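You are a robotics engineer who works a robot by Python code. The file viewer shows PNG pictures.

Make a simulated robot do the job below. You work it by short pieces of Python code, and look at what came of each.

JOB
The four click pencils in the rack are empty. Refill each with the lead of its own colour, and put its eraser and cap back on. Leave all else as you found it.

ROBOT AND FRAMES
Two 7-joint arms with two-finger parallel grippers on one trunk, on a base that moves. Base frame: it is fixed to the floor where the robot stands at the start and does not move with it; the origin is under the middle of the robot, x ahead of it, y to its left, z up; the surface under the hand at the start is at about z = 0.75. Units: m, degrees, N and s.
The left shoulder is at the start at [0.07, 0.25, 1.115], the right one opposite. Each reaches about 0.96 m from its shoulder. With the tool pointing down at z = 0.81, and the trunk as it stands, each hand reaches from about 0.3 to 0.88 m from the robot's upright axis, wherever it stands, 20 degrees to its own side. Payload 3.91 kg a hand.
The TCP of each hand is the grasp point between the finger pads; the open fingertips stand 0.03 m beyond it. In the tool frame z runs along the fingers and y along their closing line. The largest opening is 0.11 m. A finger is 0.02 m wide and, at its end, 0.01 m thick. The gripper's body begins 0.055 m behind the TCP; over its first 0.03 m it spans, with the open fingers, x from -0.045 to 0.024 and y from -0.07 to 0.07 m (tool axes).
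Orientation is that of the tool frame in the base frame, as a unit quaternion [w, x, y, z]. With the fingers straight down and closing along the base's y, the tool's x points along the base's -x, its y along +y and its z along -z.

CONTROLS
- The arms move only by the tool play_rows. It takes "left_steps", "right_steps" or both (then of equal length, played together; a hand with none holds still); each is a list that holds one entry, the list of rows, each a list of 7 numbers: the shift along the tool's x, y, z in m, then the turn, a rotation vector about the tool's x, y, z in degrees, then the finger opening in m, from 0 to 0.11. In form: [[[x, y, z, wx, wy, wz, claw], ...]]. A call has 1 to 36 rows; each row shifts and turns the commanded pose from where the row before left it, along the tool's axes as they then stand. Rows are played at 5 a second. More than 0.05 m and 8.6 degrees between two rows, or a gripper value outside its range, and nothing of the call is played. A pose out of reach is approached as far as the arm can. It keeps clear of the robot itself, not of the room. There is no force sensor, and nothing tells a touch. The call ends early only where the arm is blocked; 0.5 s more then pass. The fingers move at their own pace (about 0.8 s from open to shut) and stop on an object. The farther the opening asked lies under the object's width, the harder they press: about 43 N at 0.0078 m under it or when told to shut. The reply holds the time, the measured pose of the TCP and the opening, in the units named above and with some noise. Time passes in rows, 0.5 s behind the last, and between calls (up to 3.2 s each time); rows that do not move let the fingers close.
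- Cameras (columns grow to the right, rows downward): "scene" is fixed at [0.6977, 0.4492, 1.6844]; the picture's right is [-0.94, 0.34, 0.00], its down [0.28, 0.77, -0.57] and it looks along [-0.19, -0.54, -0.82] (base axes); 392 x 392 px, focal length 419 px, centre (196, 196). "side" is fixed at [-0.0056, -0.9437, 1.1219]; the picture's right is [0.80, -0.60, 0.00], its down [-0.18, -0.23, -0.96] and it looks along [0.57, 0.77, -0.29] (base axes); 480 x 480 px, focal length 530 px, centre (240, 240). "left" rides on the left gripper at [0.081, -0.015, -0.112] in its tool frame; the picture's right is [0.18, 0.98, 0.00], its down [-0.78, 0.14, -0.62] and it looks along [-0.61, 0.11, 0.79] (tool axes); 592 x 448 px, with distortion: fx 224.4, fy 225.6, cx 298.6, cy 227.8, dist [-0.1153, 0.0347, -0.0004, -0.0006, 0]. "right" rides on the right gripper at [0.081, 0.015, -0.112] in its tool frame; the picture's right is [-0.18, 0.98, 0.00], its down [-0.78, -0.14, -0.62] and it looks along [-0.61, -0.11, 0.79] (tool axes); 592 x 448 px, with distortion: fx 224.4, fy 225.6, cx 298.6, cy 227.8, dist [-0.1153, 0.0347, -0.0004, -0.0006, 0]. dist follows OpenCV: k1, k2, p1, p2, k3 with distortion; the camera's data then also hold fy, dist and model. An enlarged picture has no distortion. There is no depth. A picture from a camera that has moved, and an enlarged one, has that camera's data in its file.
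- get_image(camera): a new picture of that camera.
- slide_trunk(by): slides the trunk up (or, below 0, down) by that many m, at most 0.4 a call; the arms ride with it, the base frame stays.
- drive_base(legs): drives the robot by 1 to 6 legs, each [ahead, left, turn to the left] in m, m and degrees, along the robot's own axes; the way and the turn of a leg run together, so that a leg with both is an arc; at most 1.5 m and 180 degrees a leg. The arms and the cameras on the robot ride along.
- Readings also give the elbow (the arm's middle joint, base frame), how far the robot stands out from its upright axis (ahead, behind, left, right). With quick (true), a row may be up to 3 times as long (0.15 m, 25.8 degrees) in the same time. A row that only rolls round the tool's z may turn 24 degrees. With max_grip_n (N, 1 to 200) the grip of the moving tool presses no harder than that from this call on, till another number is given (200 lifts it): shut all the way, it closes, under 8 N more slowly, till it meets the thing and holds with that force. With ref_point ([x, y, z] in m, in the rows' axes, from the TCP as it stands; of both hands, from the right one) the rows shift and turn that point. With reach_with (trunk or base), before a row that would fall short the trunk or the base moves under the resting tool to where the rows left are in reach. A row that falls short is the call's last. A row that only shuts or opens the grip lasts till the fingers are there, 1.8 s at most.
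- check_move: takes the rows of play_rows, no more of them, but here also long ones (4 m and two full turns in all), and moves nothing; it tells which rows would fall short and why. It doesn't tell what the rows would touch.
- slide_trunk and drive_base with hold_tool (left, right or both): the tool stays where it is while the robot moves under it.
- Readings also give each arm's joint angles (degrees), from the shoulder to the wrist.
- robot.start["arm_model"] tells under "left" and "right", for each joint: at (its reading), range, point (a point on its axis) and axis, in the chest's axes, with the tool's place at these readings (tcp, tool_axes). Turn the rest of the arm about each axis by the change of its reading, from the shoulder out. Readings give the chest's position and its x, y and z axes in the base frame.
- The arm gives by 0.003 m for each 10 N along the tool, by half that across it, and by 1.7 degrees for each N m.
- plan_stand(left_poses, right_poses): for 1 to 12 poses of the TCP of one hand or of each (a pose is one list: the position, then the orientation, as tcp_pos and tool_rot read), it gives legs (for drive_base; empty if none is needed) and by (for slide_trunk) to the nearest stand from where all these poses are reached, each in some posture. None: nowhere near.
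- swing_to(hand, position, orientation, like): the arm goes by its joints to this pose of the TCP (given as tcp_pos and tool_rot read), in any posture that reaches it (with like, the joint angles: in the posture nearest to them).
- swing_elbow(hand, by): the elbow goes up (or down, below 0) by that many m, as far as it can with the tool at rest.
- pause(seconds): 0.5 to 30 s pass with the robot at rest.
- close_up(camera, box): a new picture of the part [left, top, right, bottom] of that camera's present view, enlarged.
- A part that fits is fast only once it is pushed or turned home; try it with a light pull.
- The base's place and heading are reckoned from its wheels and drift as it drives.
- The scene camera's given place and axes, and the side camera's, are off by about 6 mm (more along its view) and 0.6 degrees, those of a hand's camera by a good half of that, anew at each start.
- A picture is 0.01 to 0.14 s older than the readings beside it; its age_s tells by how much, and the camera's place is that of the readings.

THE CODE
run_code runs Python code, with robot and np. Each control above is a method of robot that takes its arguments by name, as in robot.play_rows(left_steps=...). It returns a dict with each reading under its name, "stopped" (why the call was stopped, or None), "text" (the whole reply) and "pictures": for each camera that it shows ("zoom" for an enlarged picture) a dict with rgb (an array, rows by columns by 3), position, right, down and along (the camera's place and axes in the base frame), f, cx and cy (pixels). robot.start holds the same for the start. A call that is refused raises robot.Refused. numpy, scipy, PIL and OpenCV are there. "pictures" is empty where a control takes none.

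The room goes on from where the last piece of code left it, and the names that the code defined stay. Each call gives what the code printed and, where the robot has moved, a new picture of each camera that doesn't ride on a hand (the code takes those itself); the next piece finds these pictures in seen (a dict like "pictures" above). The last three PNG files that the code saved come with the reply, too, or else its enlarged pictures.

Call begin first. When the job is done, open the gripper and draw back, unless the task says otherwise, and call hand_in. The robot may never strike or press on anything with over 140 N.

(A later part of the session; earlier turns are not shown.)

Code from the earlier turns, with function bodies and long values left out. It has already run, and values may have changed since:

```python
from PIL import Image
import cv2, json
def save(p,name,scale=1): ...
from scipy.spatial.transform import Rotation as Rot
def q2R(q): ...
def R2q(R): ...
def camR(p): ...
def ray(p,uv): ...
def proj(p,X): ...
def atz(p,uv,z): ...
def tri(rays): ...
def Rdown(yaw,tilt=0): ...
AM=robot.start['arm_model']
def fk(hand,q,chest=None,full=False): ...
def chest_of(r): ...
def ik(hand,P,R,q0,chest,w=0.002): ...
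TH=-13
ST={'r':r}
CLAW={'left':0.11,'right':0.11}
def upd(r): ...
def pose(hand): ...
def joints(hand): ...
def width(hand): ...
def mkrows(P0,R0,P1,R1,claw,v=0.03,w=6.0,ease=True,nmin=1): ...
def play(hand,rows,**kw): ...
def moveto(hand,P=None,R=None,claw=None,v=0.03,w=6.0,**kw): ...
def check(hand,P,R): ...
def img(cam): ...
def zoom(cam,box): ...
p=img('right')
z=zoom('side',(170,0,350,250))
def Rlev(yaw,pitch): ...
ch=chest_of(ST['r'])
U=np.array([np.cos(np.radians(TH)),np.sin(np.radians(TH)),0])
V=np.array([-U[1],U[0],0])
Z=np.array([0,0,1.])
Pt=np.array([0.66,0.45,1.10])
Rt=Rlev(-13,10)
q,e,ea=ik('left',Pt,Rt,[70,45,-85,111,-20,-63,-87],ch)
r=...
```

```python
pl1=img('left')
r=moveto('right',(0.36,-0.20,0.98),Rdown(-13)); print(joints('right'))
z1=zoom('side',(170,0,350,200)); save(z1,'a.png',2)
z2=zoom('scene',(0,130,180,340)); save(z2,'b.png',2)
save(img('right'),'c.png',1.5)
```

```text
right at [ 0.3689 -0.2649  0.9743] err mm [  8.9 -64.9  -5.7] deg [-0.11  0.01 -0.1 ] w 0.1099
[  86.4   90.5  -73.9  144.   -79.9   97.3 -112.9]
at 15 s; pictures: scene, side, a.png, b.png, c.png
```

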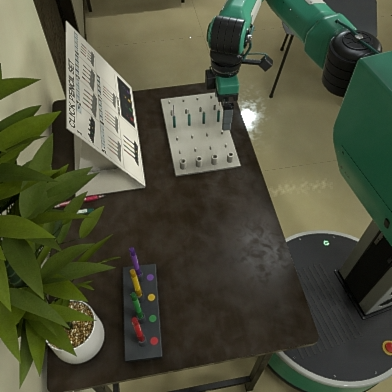

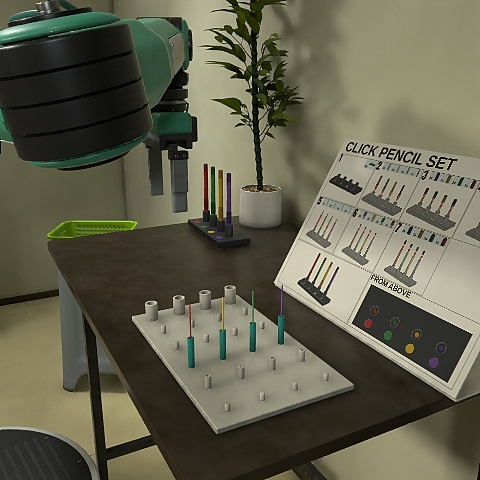

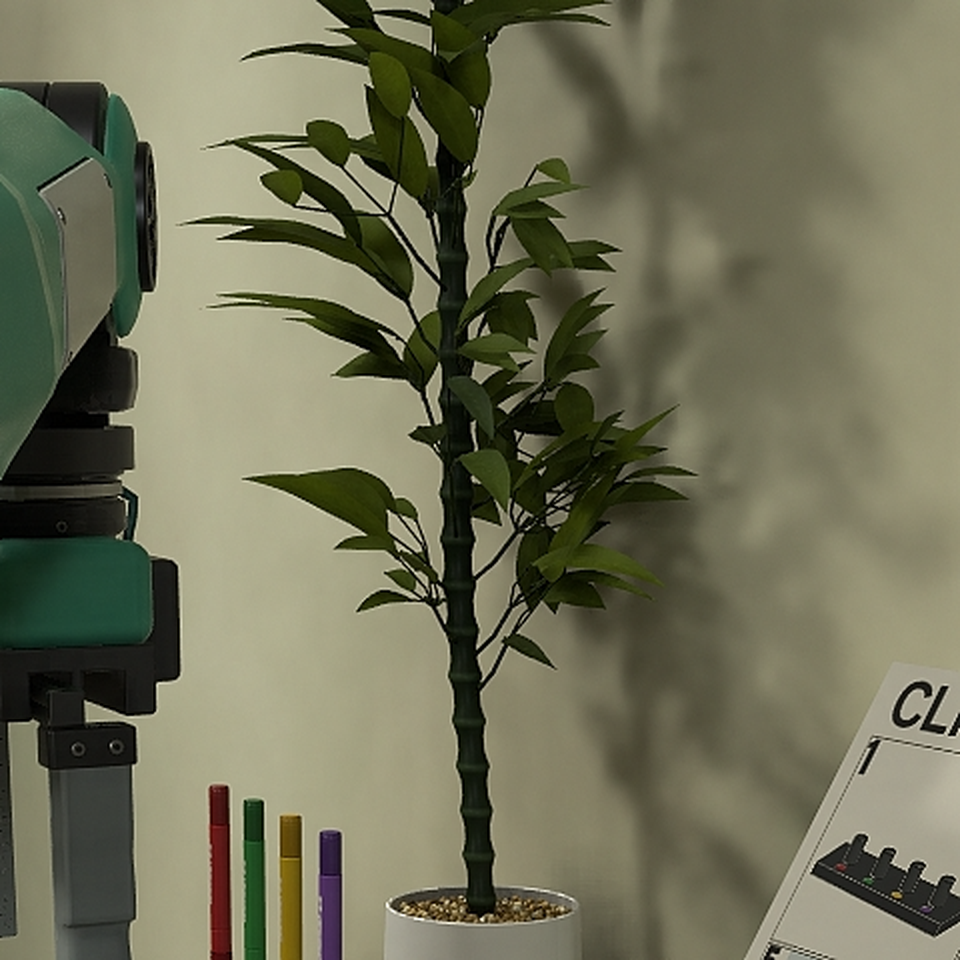

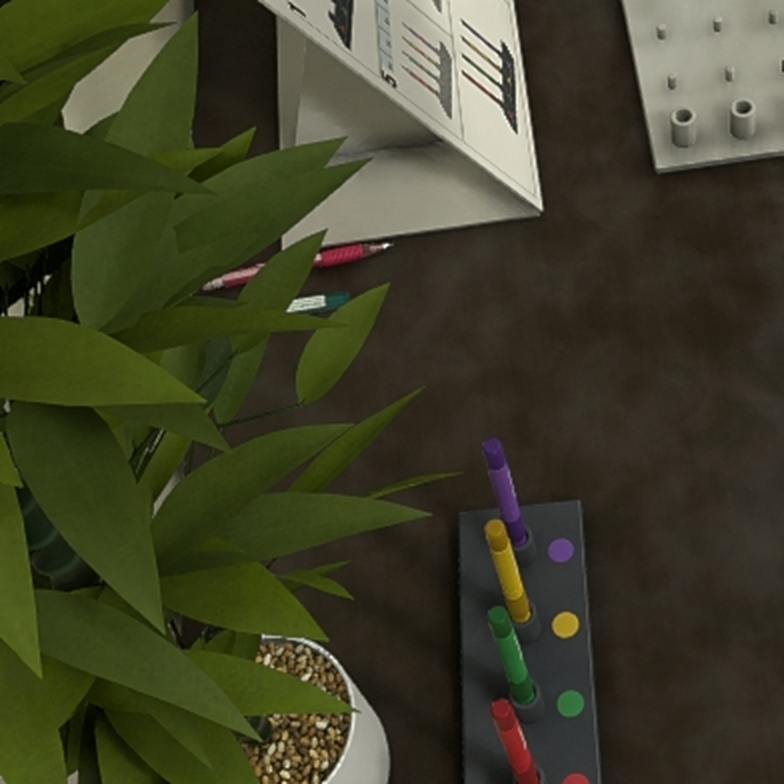

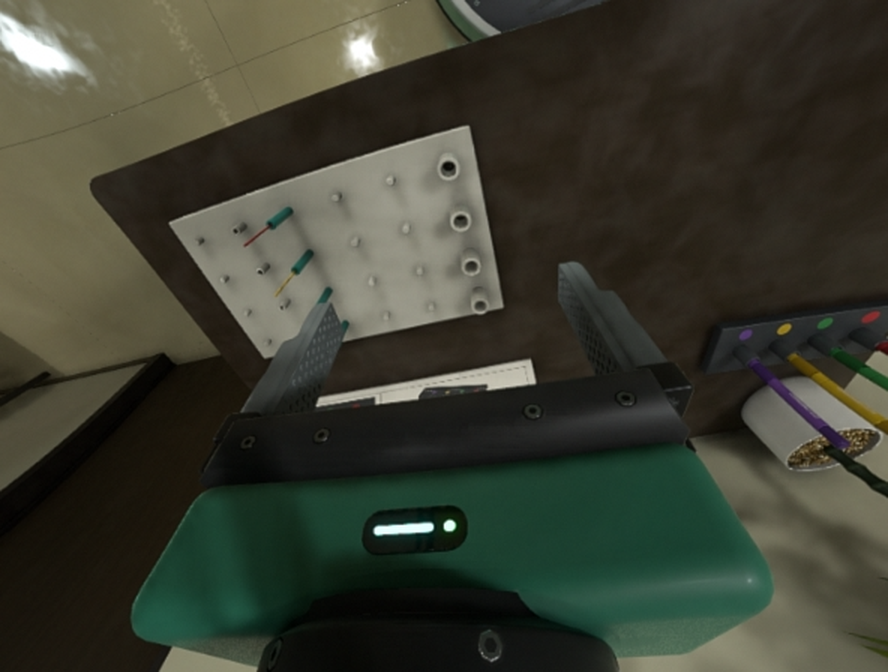

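```python
S1=[(178,224),(203,148),(200,307),(243,478),(241,59),(216,238),(216,295),(232,143),(261,178),(333,375),(335,546),(356,611)]
S2=[(462,473),(432,514),(424,387),(390,283),(370,160),(350,710),(355,598),(347,137),(327,229),(345,325),(352,424),(330,640)]
PEN0={'red':np.array([0.7175,0.166,0.917]),'green':np.array([0.7065,0.1181,0.917]),'yellow':np.array([0.695,0.069,0.917]),'purple':np.array([0.684,0.0205,0.917])}
for a in S1:
    for b in S2:
        X,e=tri([ray(z1,np.array(a)/2),ray(z2,np.array(b)/2)])
        if e[0]<0.0025: print(a,b,X,round(e[0],4),'u,v rel red',round((X-PEN0['red'])@U,3),round((X-PEN0['red'])@V,3), proj(pl1,X)*1.5)
```

```text
(178, 224) (432, 514) [0.7162 0.1946 1.1932] 0.0008 u,v rel red -0.008 0.028 [902.6218 132.8865]
(178, 224) (350, 710) [0.7554 0.2546 1.1973] 0.0002 u,v rel red 0.017 0.095 [764.3504  94.2943]
(200, 307) (462, 473) [0.7042 0.16   1.1527] 0.0022 u,v rel red -0.012 -0.009 [867.2614 221.0539]
(200, 307) (432, 514) [0.7168 0.175  1.1539] 0.0003 u,v rel red -0.003 0.009 [834.4513 209.0322]
(200, 307) (350, 710) [0.7593 0.2389 1.1561] 0.0014 u,v rel red 0.024 0.08 [723.9407 168.0302]
(243, 478) (462, 473) [0.7031 0.1189 1.0738] 0.0001 u,v rel red -0.003 -0.049 [792.3805 309.6165]
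(216, 238) (424, 387) [0.7058 0.141  1.1849] 0.0012 u,v rel red -0.006 -0.027 [975.3675 161.7034]
(216, 238) (355, 598) [0.7489 0.2123 1.1878] 0.002 u,v rel red 0.02 0.052 [806.0436 127.1521]
(216, 238) (330, 640) [0.7586 0.2253 1.189 ] 0.0008 u,v rel red 0.027 0.067 [779.7929 117.5776]
(232, 143) (352, 424) [0.733  0.172  1.2296] 0.0019 u,v rel red 0.014 0.009 [1050.4634    8.2107]
(261, 178) (390, 283) [0.7081 0.108  1.2095] 0.0004 u,v rel red 0.004 -0.059 [1157.9117   84.7964]
(333, 375) (390, 283) [0.7082 0.0475 1.1224] 0.0021 u,v rel red 0.018 -0.118 [905.6142 261.7869]
(335, 546) (424, 387) [0.7097 0.0528 1.0446] 0.0005 u,v rel red 0.018 -0.112 [800.9645 326.1335]
(356, 611) (424, 387) [0.7098 0.0355 1.0159] 0.0 u,v rel red 0.022 -0.129 [786.2129 343.8386]
at 15 s; pictures: none, as the robot has not moved
```

```python
def Rtilt(yaw,tilt=45):
    return Rot.from_euler('z',yaw,degrees=True).as_matrix()@Rot.from_euler('y',-tilt,degrees=True).as_matrix()@np.diag([-1.,1,-1])
print(Rtilt(-13))
ch=chest_of(ST['r'])
for dz in (0,0.08):
  ch2=(ch[0]+[0,0,dz],ch[1])
  for yaw in (-13,-30,5):
    print('yaw',yaw,dz); q=joints('right'); R=Rtilt(yaw)
    for p in [(0.7175,0.166,0.91),(0.7175,0.166,1.0),(0.684,0.02,0.91),(0.55,-0.2,0.97),(0.451,-0.433,0.84),(0.316,-0.411,0.92),(0.316,-0.411,0.84),(0.307,-0.463,0.785),(0.2987,-0.516,0.78)]:
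        P=np.array(p)-0.03*R[:,2]
        q,e,ea=ik('right',P,R,q,ch2); print('  ',p,q.round(0),round(e,4),round(ea,1),fk('right',q,ch2,True)[2][3])
```

```text
[[-0.689   0.225   0.689 ]
 [ 0.1591  0.9744 -0.1591]
 [-0.7071  0.     -0.7071]]
yaw -13 0
   (0.7175, 0.166, 0.91) [  88.    5.  -94.   90. -137.   93.  -81.] 0.0 0.0 [ 0.5176 -0.1653  1.0935]
   (0.7175, 0.166, 1.0) [  94.    5.  -88.   90. -131.   97.  -85.] 0.0 0.0 [ 0.5168 -0.1659  1.1412]
   (0.684, 0.02, 0.91) [  88.   26.  -94.  112. -138.   93.  -81.] 0.0 0.0 [ 0.4843 -0.3112  1.0945]
   (0.55, -0.2, 0.97) [  93.   69.  -90.  143. -132.   89.  -92.] 0.0 0.0 [ 0.2808 -0.5163  1.1202]
   (0.451, -0.433, 0.84) [  80.  113. -106.  136. -149.   40. -116.] 0.0 0.0 [-0.0216 -0.5256  1.1297]
   (0.316, -0.411, 0.92) [  89.  145.  -98.  144. -105.   41. -165.] 0.033 3.8 [-0.198  -0.397   1.1109]
   (0.316, -0.411, 0.84) [ 101.  147. -121.  144. -128.   40. -160.] 0.0158 1.6 [-0.201  -0.3824  1.0397]
   (0.307, -0.463, 0.785) [ 101.  147. -127.  136. -130.   33. -165.] 0.0 0.0 [-0.2003 -0.3816  1.0337]
   (0.2987, -0.516, 0.78) [  95.  143. -123.  128. -119.   24. -172.] 0.0 0.0 [-0.1883 -0.4063  1.0742]
yaw -30 0
   (0.7175, 0.166, 0.91) [  89.   -2.  -96.   81. -131.  101.  -69.] 0.0 0.0 [ 0.5169 -0.1187  1.1046]
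   (0.7175, 0.166, 1.0) [  96.   -2.  -91.   81. -127.  106.  -74.] 0.0 0.0 [ 0.5148 -0.1204  1.1531]
   (0.684, 0.02, 0.91) [  90.   20.  -97.  105. -133.  103.  -67.] 0.0 0.0 [ 0.5009 -0.267   1.1082]
   (0.55, -0.2, 0.97) [  96.   59.  -94.  140. -129.  104.  -74.] 0.0 0.0 [ 0.3378 -0.4844  1.1343]
   (0.451, -0.433, 0.84) [  82.  107. -108.  139. -157.   59.  -94.] 0.0 0.0 [ 0.0187 -0.5386  1.1186]
   (0.316, -0.411, 0.92) [ 110.  142. -104.  144. -118.   64. -147.] 0.0633 6.6 [-0.1651 -0.4122  1.0011]
   (0.316, -0.411, 0.84) [ 111.  147. -127.  144. -145.   52. -141.] 0.0453 3.6 [-0.1821 -0.3814  0.9794]
   (0.307, -0.463, 0.785) [ 106.  147. -132.  141. -156.   46. -133.] 0.0 0.0 [-0.1926 -0.3805  1.0048]
   (0.2987, -0.516, 0.78) [ 102.  145. -127.  134. -149.   38. -137.] 0.0 0.0 [-0.1905 -0.3946  1.0343]
yaw 5 0
   (0.7175, 0.166, 0.91) [  85.   12.  -91.   97. -140.   82.  -96.] 0.0 0.0 [ 0.5117 -0.2144  1.0772]
   (0.7175, 0.166, 1.0) [  92.   12.  -86.   97. -132.   87. -100.] 0.0 0.0 [ 0.513  -0.2135  1.1251]
   (0.684, 0.02, 0.91) [  84.   34.  -91.  116. -140.   80.  -98.] 0.0 0.0 [ 0.4591 -0.3572  1.0764]
   (0.55, -0.2, 0.97) [  89.   78.  -86.  143. -128.   71. -114.] 0.0 0.0 [ 0.2175 -0.5385  1.1107]
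   (0.451, -0.433, 0.84) [  70.  115.  -98.  130. -124.   21. -151.] 0.0 0.0 [-0.0274 -0.5205  1.1606]
   (0.316, -0.411, 0.92) [  38.  145.  -87.  144. -128.   -7. -143.] 0.0 0.0 [-0.0748 -0.3977  1.3601]
   (0.316, -0.411, 0.84) [  60.  135. -107.  140. -138.    5. -147.] 0.0 0.0 [-0.1165 -0.4486  1.2399]
   (0.307, -0.463, 0.785) [  62.  129. -115.  129. -140.   -2. -149.] 0.0 0.0 [-0.0972 -0.4721  1.2148]
   (0.2987, -0.516, 0.78) [  53.  126. -111.  120. -141.  -12. -145.] 0.0 0.0 [-0.0657 -0.4832  1.2377]
yaw -13 0.08
   (0.7175, 0.166, 0.91) [  80.    4.  -97.   88. -144.   90.  -79.] 0.0 0.0 [ 0.5119 -0.1614  1.1206]
   (0.7175, 0.166, 1.0) [  87.    5.  -92.   91. -138.   95.  -83.] 0.0 0.0 [ 0.5173 -0.1661  1.168 ]
   (0.684, 0.02, 0.91) [  80.   26.  -98.  109. -147.   89.  -78.] 0.0 0.0 [ 0.481  -0.3067  1.1268]
   (0.55, -0.2, 0.97) [  85.   68.  -98.  142. -147.   84.  -87.] 0.0 0.0 [ 0.2842 -0.5144  1.1719]
   (0.451, -0.433, 0.84) [  99.  111. -135.  130. -164.   38. -110.] 0.0 0.0 [-0.008  -0.5292  1.1554]
   (0.316, -0.411, 0.92) [  86.  140. -118.  144. -140.   29. -143.] 0.0158 1.6 [-0.1798 -0.4184  1.1999]
   (0.316, -0.411, 0.84) [ 101.  143. -137.  140. -154.   33. -143.] 0.0 0.0 [-0.1855 -0.401   1.115 ]
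   (0.307, -0.463, 0.785) [ 102.  140. -141.  128. -154.   22. -145.] 0.0 0.0 [-0.1721 -0.416   1.1135]
   (0.2987, -0.516, 0.78) [  95.  135. -137.  120. -149.   13. -145.] 0.0 0.0 [-0.1529 -0.443   1.1497]
yaw -30 0.08
   (0.7175, 0.166, 0.91) [  82.   -3.  -99.   78. -138.   98.  -67.] 0.0 0.0 [ 0.5122 -0.1138  1.132 ]
   (0.7175, 0.166, 1.0) [  89.   -2.  -94.   81. -133.  103.  -71.] 0.0 0.0 [ 0.5169 -0.1199  1.1803]
   (0.684, 0.02, 0.91) [  83.   19. -101.  103. -140.   99.  -64.] 0.0 0.0 [ 0.499  -0.2618  1.1391]
   (0.55, -0.2, 0.97) [  88.   58. -102.  139. -142.   99.  -69.] 0.0 0.0 [ 0.3432 -0.4815  1.1802]
   (0.451, -0.433, 0.84) [ 116.  111. -147.  133. -164.   58. -100.] 0.0069 1.7 [ 0.0072 -0.5284  1.117 ]
   (0.316, -0.411, 0.92) [ 111.  147. -127.  144. -145.   52. -141.] 0.0453 3.6 [-0.1821 -0.3814  1.0594]
   (0.316, -0.411, 0.84) [ 112.  147. -142.  144. -164.   52. -130.] 0.0065 1.8 [-0.1806 -0.3783  1.0509]
   (0.307, -0.463, 0.785) [ 112.  147. -144.  132. -164.   40. -133.] 0.0046 1.4 [-0.1804 -0.3779  1.0498]
   (0.2987, -0.516, 0.78) [ 110.  145. -140.  126. -160.   33. -134.] 0.0 0.0 [-0.1787 -0.3904  1.0682]
yaw 5 0.08
   (0.7175, 0.166, 0.91) [  78.   12.  -94.   95. -148.   78.  -94.] 0.0 0.0 [ 0.5042 -0.2113  1.105 ]
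   (0.7175, 0.166, 1.0) [  84.   12.  -89.   97. -140.   84.  -98.] 0.0 0.0 [ 0.5113 -0.2145  1.1524]
   (0.684, 0.02, 0.91) [  77.   33.  -95.  113. -150.   76.  -95.] 0.0 0.0 [ 0.4538 -0.3535  1.1111]
   (0.55, -0.2, 0.97) [  80.   78.  -93.  142. -144.   64. -108.] 0.0 0.0 [ 0.2205 -0.5372  1.1711]
   (0.451, -0.433, 0.84) [  70.  108. -111.  124. -160.   15. -120.] 0.0 0.0 [ 0.015  -0.5366  1.2196]
   (0.316, -0.411, 0.92) [  57.  134. -105.  140. -161.    4. -123.] 0.0 0.0 [-0.1065 -0.4515  1.3305]
   (0.316, -0.411, 0.84) [  76.  129. -127.  134. -164.    9. -131.] 0.0 0.0 [-0.1163 -0.4723  1.2366]
   (0.307, -0.463, 0.785) [  82.  126. -135.  121. -164.    0. -134.] 0.0 0.0 [-0.1048 -0.4831  1.2076]
   (0.2987, -0.516, 0.78) [  77.  123. -131.  113. -163.   -8. -132.] 0.0 0.0 [-0.0875 -0.493   1.2228]
at 15 s; pictures: none, as the robot has not moved
```

```python
R=Rtilt(-13); rg=np.array(AM['right']['range'])
tips=[(0.7175,0.166,0.91),(0.7175,0.166,1.0),(0.684,0.02,0.91),(0.55,-0.2,0.97),(0.451,-0.433,0.84),(0.316,-0.411,0.92),(0.307,-0.463,0.785),(0.2987,-0.516,0.78)]
for bx,by,bt,dz in [(-0.05,0.05,0,0),(-0.10,0.05,0,0),(-0.10,0.08,-13,0),(-0.12,0.12,-13,0),(-0.08,0.12,-13,0),(-0.08,0.16,-13,0),(-0.08,0.12,-13,-0.05),(-0.08,0.12,-13,0.05)]:
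    ch2=(np.array([bx,by,1.112+dz]),Rot.from_euler('z',bt,degrees=True).as_matrix())
    q=[85,10,-85,80,-130,85,-85]; print('stand',bx,by,bt,dz)
    for p in tips:
        P=np.array(p)-0.03*R[:,2]
        q,e,ea=ik('right',P,R,q,ch2); print('  ',p,q.round(0),round(e,4),round(ea,1),fk('right',q,ch2,True)[2][3].round(2))
```

```text
stand -0.05 0.05 0 0
   (0.7175, 0.166, 0.91) [  87.   -7.  -93.   61. -137.   81.  -94.] 0.0 0.0 [ 0.41 -0.13  1.09]
   (0.7175, 0.166, 1.0) [  93.   -7.  -88.   61. -132.   86.  -98.] 0.0 0.0 [ 0.41 -0.13  1.14]
   (0.684, 0.02, 0.91) [  87.   16.  -93.   89. -138.   85.  -90.] 0.0 0.0 [ 0.4  -0.29  1.09]
   (0.55, -0.2, 0.97) [  91.   54.  -90.  126. -133.   87.  -94.] 0.0 0.0 [ 0.27 -0.51  1.12]
   (0.451, -0.433, 0.84) [  80.   93. -102.  130. -149.   51. -106.] 0.0 0.0 [ 0.01 -0.6   1.11]
   (0.316, -0.411, 0.92) [ 112.  120. -113.  144. -126.   62. -137.] 0.0357 3.4 [-0.15 -0.56  1.04]
   (0.307, -0.463, 0.785) [ 116.  131. -139.  138. -151.   47. -139.] 0.0 0.0 [-0.2  -0.51  0.99]
   (0.2987, -0.516, 0.78) [ 110.  130. -133.  131. -142.   39. -145.] 0.0 0.0 [-0.21 -0.51  1.02]
stand -0.1 0.05 0 0
   (0.7175, 0.166, 0.91) [  86.  -11.  -92.   46. -136.   74. -101.] 0.0 0.0 [ 0.35 -0.1   1.09]
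   (0.7175, 0.166, 1.0) [  93.  -11.  -88.   47. -132.   79. -106.] 0.0 0.0 [ 0.35 -0.1   1.13]
   (0.684, 0.02, 0.91) [  86.   13.  -92.   78. -137.   79.  -96.] 0.0 0.0 [ 0.36 -0.27  1.09]
   (0.55, -0.2, 0.97) [  91.   51.  -89.  118. -133.   84.  -98.] 0.0 0.0 [ 0.23 -0.5   1.12]
   (0.451, -0.433, 0.84) [  80.   87. -100.  123. -146.   51. -108.] 0.0 0.0 [ 0.01 -0.6   1.1 ]
   (0.316, -0.411, 0.92) [  90.  108.  -99.  144. -135.   59. -118.] 0.0082 0.7 [-0.14 -0.59  1.11]
   (0.307, -0.463, 0.785) [  90.  107. -125.  133. -164.   41. -105.] 0.0 0.0 [-0.14 -0.59  1.1 ]
   (0.2987, -0.516, 0.78) [  86.  111. -120.  127. -159.   32. -112.] 0.0 0.0 [-0.16 -0.58  1.11]
stand -0.1 0.08 -13 0
   (0.7175, 0.166, 0.91) [  85.  -23.  -90.   40. -137.   67. -108.] 0.0192 2.1 [ 0.3  -0.09  1.08]
   (0.7175, 0.166, 1.0) [  94.  -23.  -90.   40. -128.   71. -111.] 0.0188 2.1 [ 0.3  -0.09  1.14]
   (0.684, 0.02, 0.91) [  88.   -2.  -95.   66. -133.   71. -102.] 0.0 0.0 [ 0.3  -0.23  1.1 ]
   (0.55, -0.2, 0.97) [  94.   36.  -93.  107. -131.   75. -103.] 0.0 0.0 [ 0.18 -0.47  1.14]
   (0.451, -0.433, 0.84) [  84.   68. -102.  112. -140.   49. -114.] 0.0 0.0 [-0.01 -0.57  1.09]
   (0.316, -0.411, 0.92) [  90.   88.  -97.  136. -134.   58. -118.] 0.0 0.0 [-0.15 -0.58  1.11]
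   (0.307, -0.463, 0.785) [  77.   87. -107.  125. -157.   40. -107.] 0.0 0.0 [-0.15 -0.58  1.1 ]
   (0.2987, -0.516, 0.78) [  77.   91. -107.  119. -151.   32. -115.] 0.0 0.0 [-0.17 -0.57  1.1 ]
stand -0.12 0.12 -13 0
   (0.7175, 0.166, 0.91) [  85.  -23.  -90.   34. -135.   64. -113.] 0.0092 1.0 [ 0.28 -0.05  1.08]
   (0.7175, 0.166, 1.0) [  94.  -23.  -90.   34. -126.   68. -116.] 0.009 1.0 [ 0.28 -0.05  1.14]
   (0.684, 0.02, 0.91) [  88.    1.  -95.   64. -133.   68. -106.] 0.0 0.0 [ 0.28 -0.21  1.1 ]
   (0.55, -0.2, 0.97) [  94.   39.  -93.  103. -129.   71. -108.] 0.0 0.0 [ 0.15 -0.44  1.13]
   (0.451, -0.433, 0.84) [  84.   68. -101.  105. -135.   44. -121.] 0.0 0.0 [-0.03 -0.53  1.09]
   (0.316, -0.411, 0.92) [  89.   88.  -96.  129. -130.   54. -125.] 0.0 0.0 [-0.17 -0.54  1.11]
   (0.307, -0.463, 0.785) [  77.   87. -105.  118. -150.   35. -114.] 0.0 0.0 [-0.16 -0.54  1.1 ]
   (0.2987, -0.516, 0.78) [  77.   89. -106.  112. -142.   28. -124.] 0.0 0.0 [-0.18 -0.53  1.1 ]
stand -0.08 0.12 -13 0
   (0.7175, 0.166, 0.91) [  86.  -19.  -92.   46. -135.   70. -106.] 0.0 0.0 [ 0.32 -0.08  1.09]
   (0.7175, 0.166, 1.0) [  93.  -19.  -87.   46. -131.   75. -111.] 0.0 0.0 [ 0.32 -0.08  1.13]
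   (0.684, 0.02, 0.91) [  86.    5.  -92.   75. -137.   74. -102.] 0.0 0.0 [ 0.31 -0.24  1.09]
   (0.55, -0.2, 0.97) [  91.   43.  -89.  111. -132.   76. -107.] 0.0 0.0 [ 0.17 -0.46  1.12]
   (0.451, -0.433, 0.84) [  80.   74.  -97.  111. -137.   45. -121.] 0.0 0.0 [-0.03 -0.54  1.09]
   (0.316, -0.411, 0.92) [  84.   94.  -92.  134. -130.   53. -126.] 0.0 0.0 [-0.17 -0.53  1.11]
   (0.307, -0.463, 0.785) [  74.   92. -105.  123. -153.   33. -114.] 0.0 0.0 [-0.16 -0.53  1.11]
   (0.2987, -0.516, 0.78) [  73.   95. -103.  116. -145.   26. -124.] 0.0 0.0 [-0.18 -0.53  1.11]
stand -0.08 0.16 -13 0
   (0.7175, 0.166, 0.91) [  86.  -13.  -92.   53. -135.   71. -105.] 0.0 0.0 [ 0.33 -0.08  1.09]
   (0.7175, 0.166, 1.0) [  93.  -13.  -87.   53. -131.   76. -110.] 0.0 0.0 [ 0.33 -0.08  1.13]
   (0.684, 0.02, 0.91) [  86.   10.  -92.   78. -137.   72. -104.] 0.0 0.0 [ 0.3  -0.24  1.09]
   (0.55, -0.2, 0.97) [  91.   47.  -89.  110. -130.   72. -111.] 0.0 0.0 [ 0.14 -0.44  1.12]
   (0.451, -0.433, 0.84) [  80.   76.  -97.  107. -132.   41. -128.] 0.0 0.0 [-0.04 -0.5   1.09]
   (0.316, -0.411, 0.92) [  84.   97.  -91.  129. -125.   48. -134.] 0.0 0.0 [-0.19 -0.48  1.11]
   (0.307, -0.463, 0.785) [  75.   94. -105.  117. -146.   28. -122.] 0.0 0.0 [-0.17 -0.49  1.11]
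   (0.2987, -0.516, 0.78) [  73.   95. -103.  110. -134.   22. -135.] 0.0 0.0 [-0.18 -0.48  1.11]
stand -0.08 0.12 -13 -0.05
   (0.7175, 0.166, 0.91) [  90.  -19.  -89.   47. -133.   73. -108.] 0.0 0.0 [ 0.32 -0.08  1.06]
   (0.7175, 0.166, 1.0) [  97.  -20.  -85.   44. -128.   77. -114.] 0.0 0.0 [ 0.32 -0.07  1.11]
   (0.684, 0.02, 0.91) [  89.    5.  -89.   75. -134.   77. -105.] 0.0 0.0 [ 0.31 -0.24  1.06]
   (0.55, -0.2, 0.97) [  93.   42.  -85.  110. -127.   79. -110.] 0.0 0.0 [ 0.17 -0.46  1.08]
   (0.451, -0.433, 0.84) [  83.   75.  -92.  113. -130.   50. -126.] 0.0 0.0 [-0.04 -0.54  1.05]
   (0.316, -0.411, 0.92) [  88.   95.  -86.  135. -120.   59. -131.] 0.0 0.0 [-0.17 -0.53  1.06]
   (0.307, -0.463, 0.785) [  78.   96. -100.  126. -141.   38. -124.] 0.0 0.0 [-0.18 -0.52  1.06]
   (0.2987, -0.516, 0.78) [  77.   98.  -99.  119. -132.   31. -135.] 0.0 0.0 [-0.2  -0.52  1.07]
stand -0.08 0.12 -13 0.05
   (0.7175, 0.166, 0.91) [  82.  -20.  -95.   44. -138.   67. -104.] 0.0 0.0 [ 0.32 -0.07  1.11]
   (0.7175, 0.166, 1.0) [  89.  -19.  -90.   47. -133.   73. -108.] 0.0 0.0 [ 0.32 -0.08  1.16]
   (0.684, 0.02, 0.91) [  83.    5.  -95.   73. -140.   71. -100.] 0.0 0.0 [ 0.31 -0.24  1.11]
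   (0.55, -0.2, 0.97) [  88.   42.  -93.  110. -137.   72. -103.] 0.0 0.0 [ 0.17 -0.46  1.15]
   (0.451, -0.433, 0.84) [  77.   72. -101.  109. -145.   41. -114.] 0.0 0.0 [-0.02 -0.53  1.13]
   (0.316, -0.411, 0.92) [  80.   93.  -97.  133. -140.   48. -120.] 0.0 0.0 [-0.16 -0.53  1.16]
   (0.307, -0.463, 0.785) [  18.   88.  -56.  118. -164.   31. -105.] 0.0002 0.1 [-0.14 -0.53  1.14]
   (0.2987, -0.516, 0.78) [  18.   91.  -56.  112. -162.   22. -107.] 0.0 0.0 [-0.15 -0.53  1.15]
at 15 s; pictures: none, as the robot has not moved
```

```python
r=upd(robot.drive_base(legs=[[-0.129,0.05,0],[0,0,-12.6]])); print(r['text'])
R45=Rtilt(-13)
check('right',(0.36,-0.40,0.97),R45)
```

```text
time_s: 17.0
left_tcp_pos: [0.5901, 0.3601, 1.1008]
left_tool_rot: [0.142, 0.747, -0.169, 0.626]
left_gripper_width: 0.1097
left_joint angles: [84.6, 81.0, -79.9, 126.5, 25.9, -35.5, -112.2]
left_elbow: [0.2074, 0.7423, 1.1063]
right_tcp_pos: [0.1517, -0.2758, 0.9749]
right_tool_rot: [0.0, 0.222, 0.975, 0.0]
right_gripper_width: 0.1099
right_joint angles: [86.4, 90.5, -73.9, 143.9, -79.9, 97.2, -113.0]
right_elbow: [-0.138, -0.5045, 1.1138]
trunk travel left (down, up): [-0.545, 0.395]
robot x, y, heading: [-0.0816, 0.1531, -12.5]
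stands out: [0.654, 0.29, 0.717, 0.722]
chest position: [-0.0799, 0.1489, 1.1105]
chest axes: [[0.9763, -0.2165, -0.0019], [0.2165, 0.9763, -0.0004], [0.0019, -0.0001, 1.0]]
every row is in reach
at 17 s; pictures: scene, side
```

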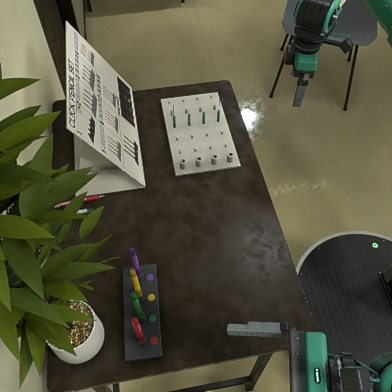

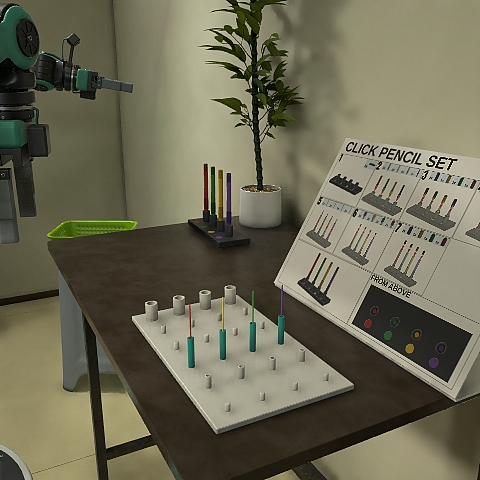

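```python
r=upd(robot.slide_trunk(by=-0.03))
r=moveto('right',(0.29,-0.44,0.93),R45); print(joints('right'))
r=moveto('right',(0.27,-0.435,0.87),R45,claw=0.03,v=0.015); print(joints('right'))
r=upd(robot.pause(seconds=1)); print(pose('right')[0],width('right'))
p=img('right'); save(p,'a.png',1.5)
```

```text
right at [ 0.2886 -0.4403  0.9309] err mm [-1.4 -0.3  0.9] deg [-0.07  0.29  0.03] w 0.1099
[  79.1  100.8  -82.5  128.  -116.9   48.1 -141. ]
right at [ 0.2706 -0.4343  0.8688] err mm [ 0.6  0.7 -1.2] deg [-0.21 -0.06 -0.01] w 0.0296
[  74.   102.1  -89.7  129.6 -130.3   39.5 -132.2]
[ 0.2707 -0.4342  0.869 ] 0.0296
at 24 s; pictures: scene, side, a.png
```

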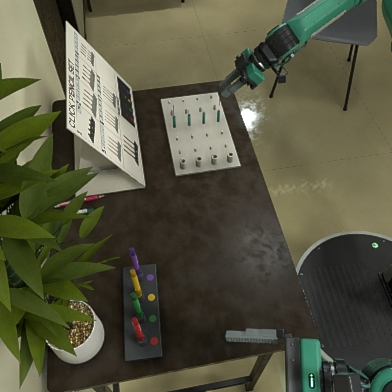

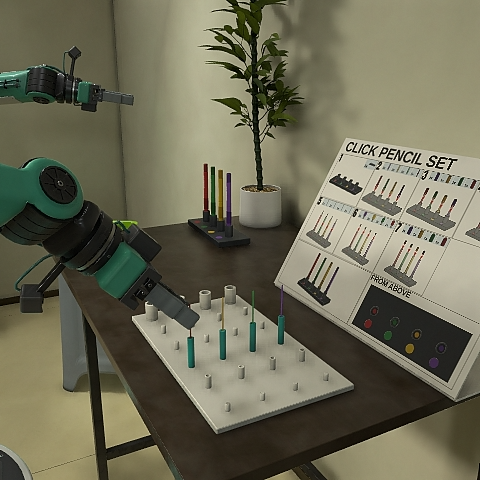

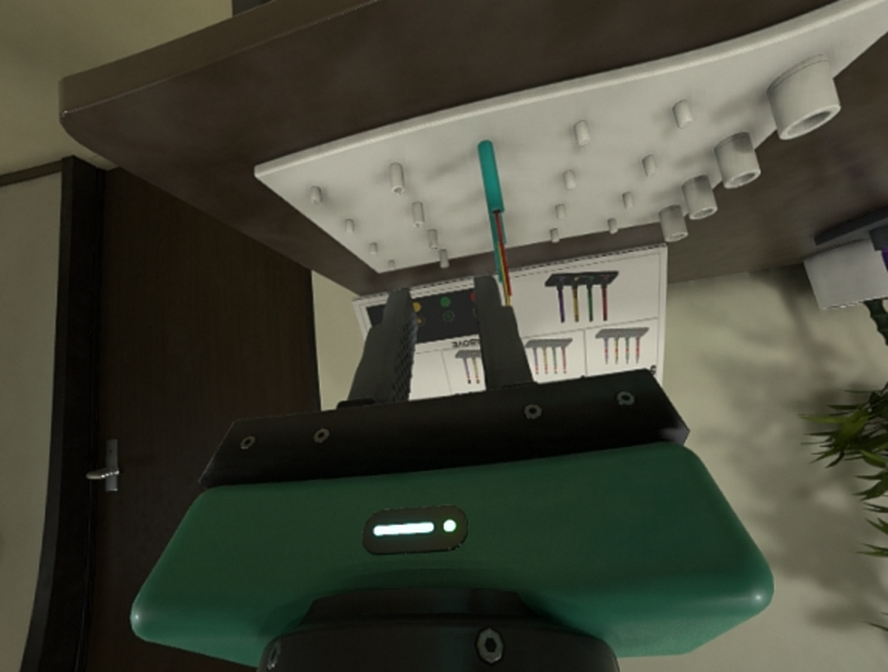

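```python
za=zoom('side',(150,285,240,375)); save(za,'a.png',2)
zb=zoom('right',(190,85,350,215)); save(zb,'b.png',1.6); print(zb['rgb'].shape,zb['f'],zb['cx'],zb['cy'],zb['along'],p['along'])
zc=zoom('right',(245,160,355,270)); save(zc,'c.png',1.6)
```

```text
(450, 592, 3) 727.7 396.1 491.7 [ 0.9355 -0.3299 -0.1261] [ 0.9355 -0.3299 -0.1261]
at 24 s; pictures: a.png, b.png, c.png
```

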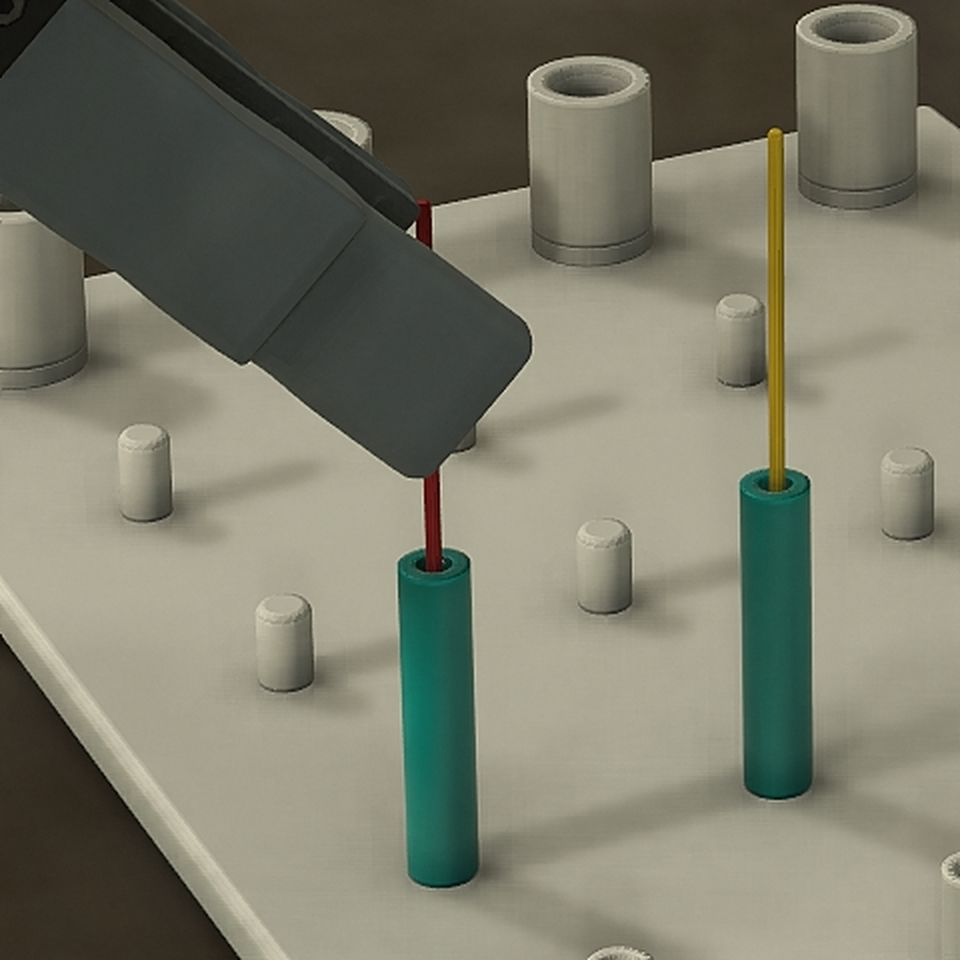

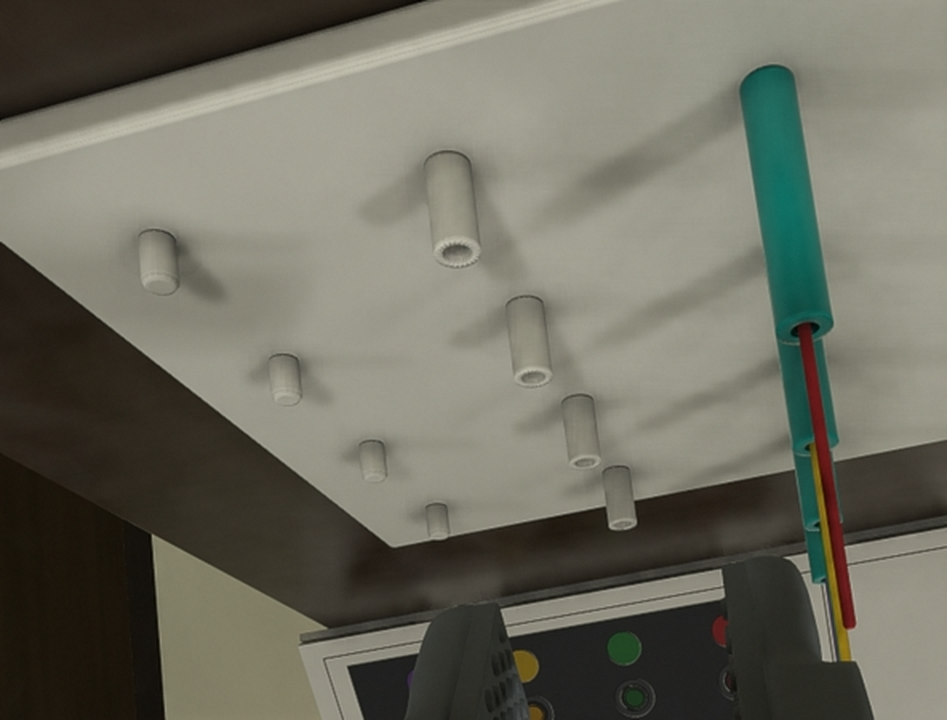

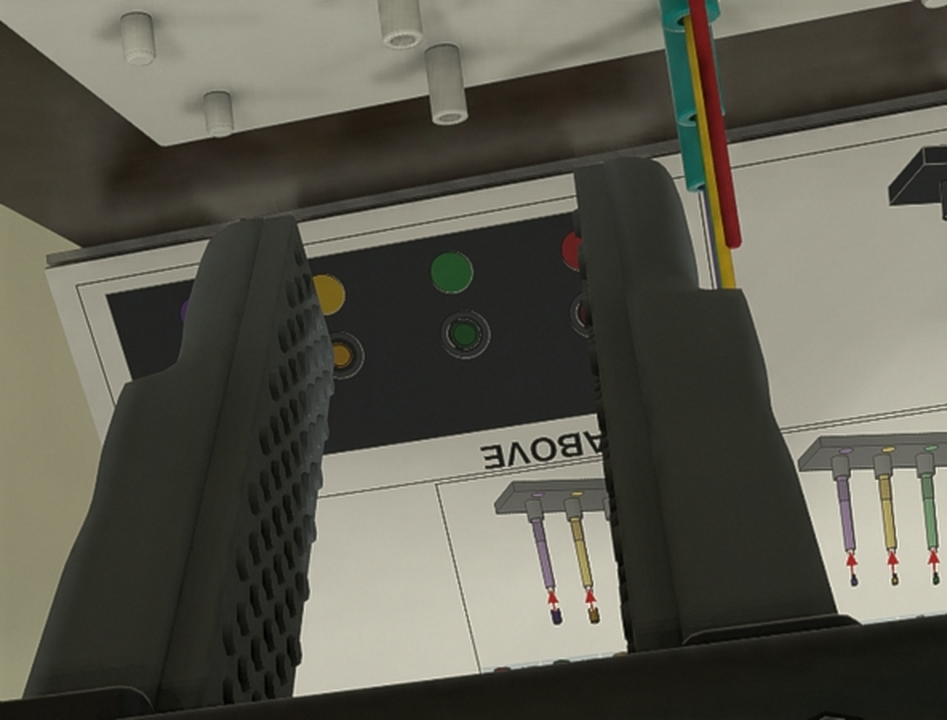

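```python
from PIL import ImageDraw
SIZE={'left':(592,448),'right':(592,448),'side':(480,480),'scene':(392,392)}
CORR={}   # cam -> (dR, dt) in the camera's own axes
def fixcam(cam,p):
    p=dict(p)
    if cam in CORR:
        dR,dt=CORR[cam]; Rc=camR(p); p['position']=np.array(p['position'])+Rc@dt; Rc=Rc@dR
        p['right'],p['down'],p['along']=Rc[:,0],Rc[:,1],Rc[:,2]
    return p
def zoom_at(cam,C,hw,hh,base=None):
    p=fixcam(cam,base if base is not None else img(cam)); C=np.array(C,float)
    n=C-p['position']; n[2]=0; n/=np.linalg.norm(n); a=np.cross(n,Z)
    uv=proj(p,[C+sx*hw*a+sz*hh*Z for sx in(-1,1) for sz in(-1,1)])
    lo=uv.min(0); hi=uv.max(0); W,H=SIZE[cam]; c=(lo+hi)/2; s=np.maximum(hi-lo,[W/6.,H/6.])/2
    box=[max(0,c[0]-s[0]),max(0,c[1]-s[1]),min(W,c[0]+s[0]),min(H,c[1]+s[1])]
    return fixcam(cam,zoom(cam,box))
class PV:
    """picture p drawn on the upright plane through C that faces the camera; a = right, Z = up; mm about C"""
    def __init__(s,p,C,hw,hh,k=None,n=None):
        s.p=p; s.C=C=np.array(C,float)
        if n is None: n=C-p['position']; n[2]=0
        s.n=n/np.linalg.norm(n); s.a=np.cross(s.n,Z)
        s.k=k=k or 0.42/max(hw,hh)
        s.xs=np.arange(-int(hw*1000*k),int(hw*1000*k)+1)/k; s.zs=np.arange(int(hh*1000*k),-int(hh*1000*k)-1,-1)/k
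        gx,gz=np.meshgrid(s.xs,s.zs); X=C+gx[...,None]*s.a/1000+gz[...,None]*Z/1000
        uv=proj(p,X.reshape(-1,3)).reshape(*gx.shape,2).astype(np.float32)
        s.im=cv2.remap(p['rgb'],uv[...,0]-PIX,uv[...,1]-PIX,cv2.INTER_CUBIC)
    def pt(s,x,z): return s.C+x*s.a/1000+z*Z/1000
    def ray(s,x,z):
        o=np.array(s.p['position']); d=s.pt(x,z)-o; return o,d/np.linalg.norm(d)
    def xz(s,X):
        o=np.array(s.p['position']); d=np.array(X)-o; t=((s.C-o)@s.n)/(d@s.n); Y=o+d*t-s.C; return np.array([Y@s.a*1000,Y[2]*1000])
    def draw(s,marks=(),gamma=0.7,label=''):
        im=Image.fromarray((255*(s.im/255.)**gamma).astype(np.uint8)); d=ImageDraw.Draw(im); W,H=im.size
        st=1 if s.k>=8 else 5; big=5 if s.k>=8 else 10
        for x in range(int(np.ceil(s.xs[0])),int(s.xs[-1])+1):
            if x%st: continue
            px=(x-s.xs[0])*s.k; L=14 if x%big==0 else 6
            d.line([px,0,px,L],fill=(0,255,255)); d.line([px,H-L,px,H],fill=(0,255,255))
            if x%big==0: d.text((px+2,14),str(x),fill=(0,255,255))
        for z in range(int(np.ceil(s.zs[-1])),int(s.zs[0])+1):
            if z%st: continue
            py=(s.zs[0]-z)*s.k; L=14 if z%big==0 else 6
            d.line([0,py,L,py],fill=(0,255,255)); d.line([W-L,py,W,py],fill=(0,255,255))
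            if z%big==0: d.text((16,py-5),str(z),fill=(0,255,255))
        for m in marks:
            x,z=s.xz(m) if len(m)==3 else m; px=(x-s.xs[0])*s.k; py=(s.zs[0]-z)*s.k
            d.line([px-5,py,px+5,py],fill=(255,0,255)); d.line([px,py-5,px,py+5],fill=(255,0,255))
        d.text((40,H-30),label+' k=%.1f'%s.k,fill=(255,255,0))
        return im
PIX=0.0
def view(cam,C,hw,hh,k=None): return PV(zoom_at(cam,C,hw,hh),C,hw,hh,k)
def sbs(ims,name):
    W=sum(i.width for i in ims)+4*(len(ims)-1); H=max(i.height for i in ims); o=Image.new('RGB',(W,H)); x=0
    for i in ims: o.paste(i,(x,0)); x+=i.width+4
    o.save(name)
C=np.array([0.316,-0.411,0.805])
v1=view('right',C,0.02,0.055,8); v2=view('side',C,0.02,0.055,8)
sbs([v1.draw(),v2.draw()],'a.png')
```

```text
at 24 s; pictures: a.png
```

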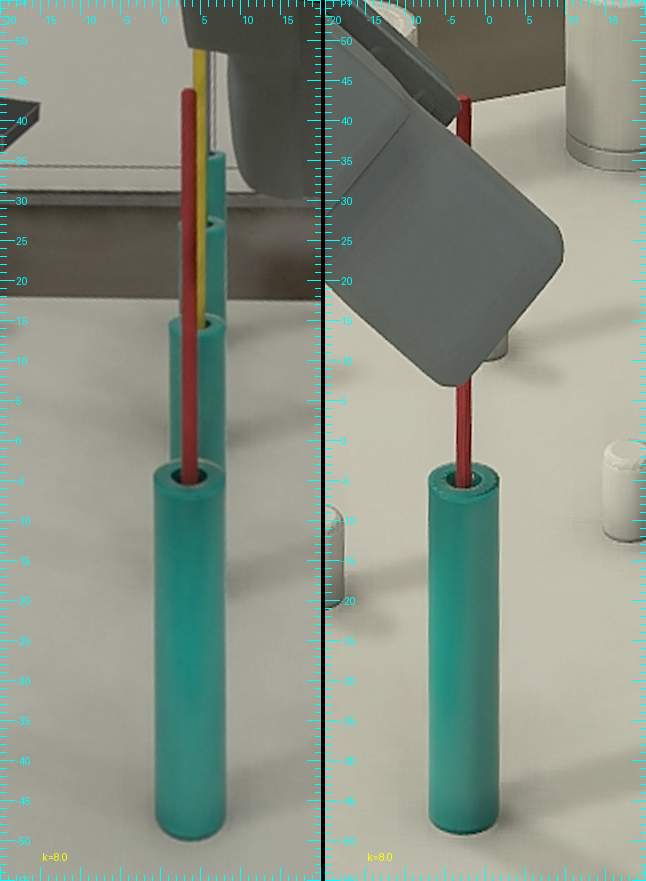

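```python
def hold(hand,claw=None,n=3,**kw):
    claw=CLAW[hand] if claw is None else claw
    return play(hand,[[0,0,0,0,0,0,float(claw)]]*n,**kw)
r=moveto('right',(0.25,-0.38,0.93),R45,v=0.015) if False else None
P0,_=pose('right')
r=moveto('right',P0-0.03*U+0.03*Z,R45,v=0.015)
r=moveto('right',(0.30,-0.33,0.93),Rtilt(-13,25),v=0.015)
FP={}
ims=[]
for w in (0.10,0.05,0.02,0.008):
    hold('right',w,5); P,R=pose('right')
    FP[w]=[width('right'),P,R]
    base=img('right')
    for sgn in (-1,1):
        uv=proj(base,P+R@np.array([0.01,sgn*(w/2+0.004),0.02]))
        z=zoom('right',(uv[0]-49,uv[1]-37,uv[0]+49,uv[1]+37)); FP[w].append(z)
    print(w,FP[w][:2])
for nm,ws in (('a.png',(0.10,0.05)),('b.png',(0.02,0.008))):
    Image.fromarray(np.vstack([np.hstack([(255*(FP[w][i]['rgb']/255.)**0.6).astype(np.uint8) for i in (3,4)]) for w in ws])).save(nm)
```

```text
right at [ 0.241  -0.4296  0.9012] err mm [-0.5 -2.1  2.2] deg [ 0.28 -0.26 -0.05] w 0.0296
right at [ 0.2994 -0.3286  0.9287] err mm [-0.6  1.4 -1.3] deg [-0.24  0.03 -0.23] w 0.0296
0.1 [0.1001, array([ 0.2998, -0.3283,  0.9285])]
0.05 [0.0504, array([ 0.2989, -0.3286,  0.928 ])]
0.02 [0.0192, array([ 0.2996, -0.3298,  0.9276])]
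0.008 [0.0071, array([ 0.2996, -0.3297,  0.9278])]
at 35 s; pictures: scene, side, a.png, b.png
```

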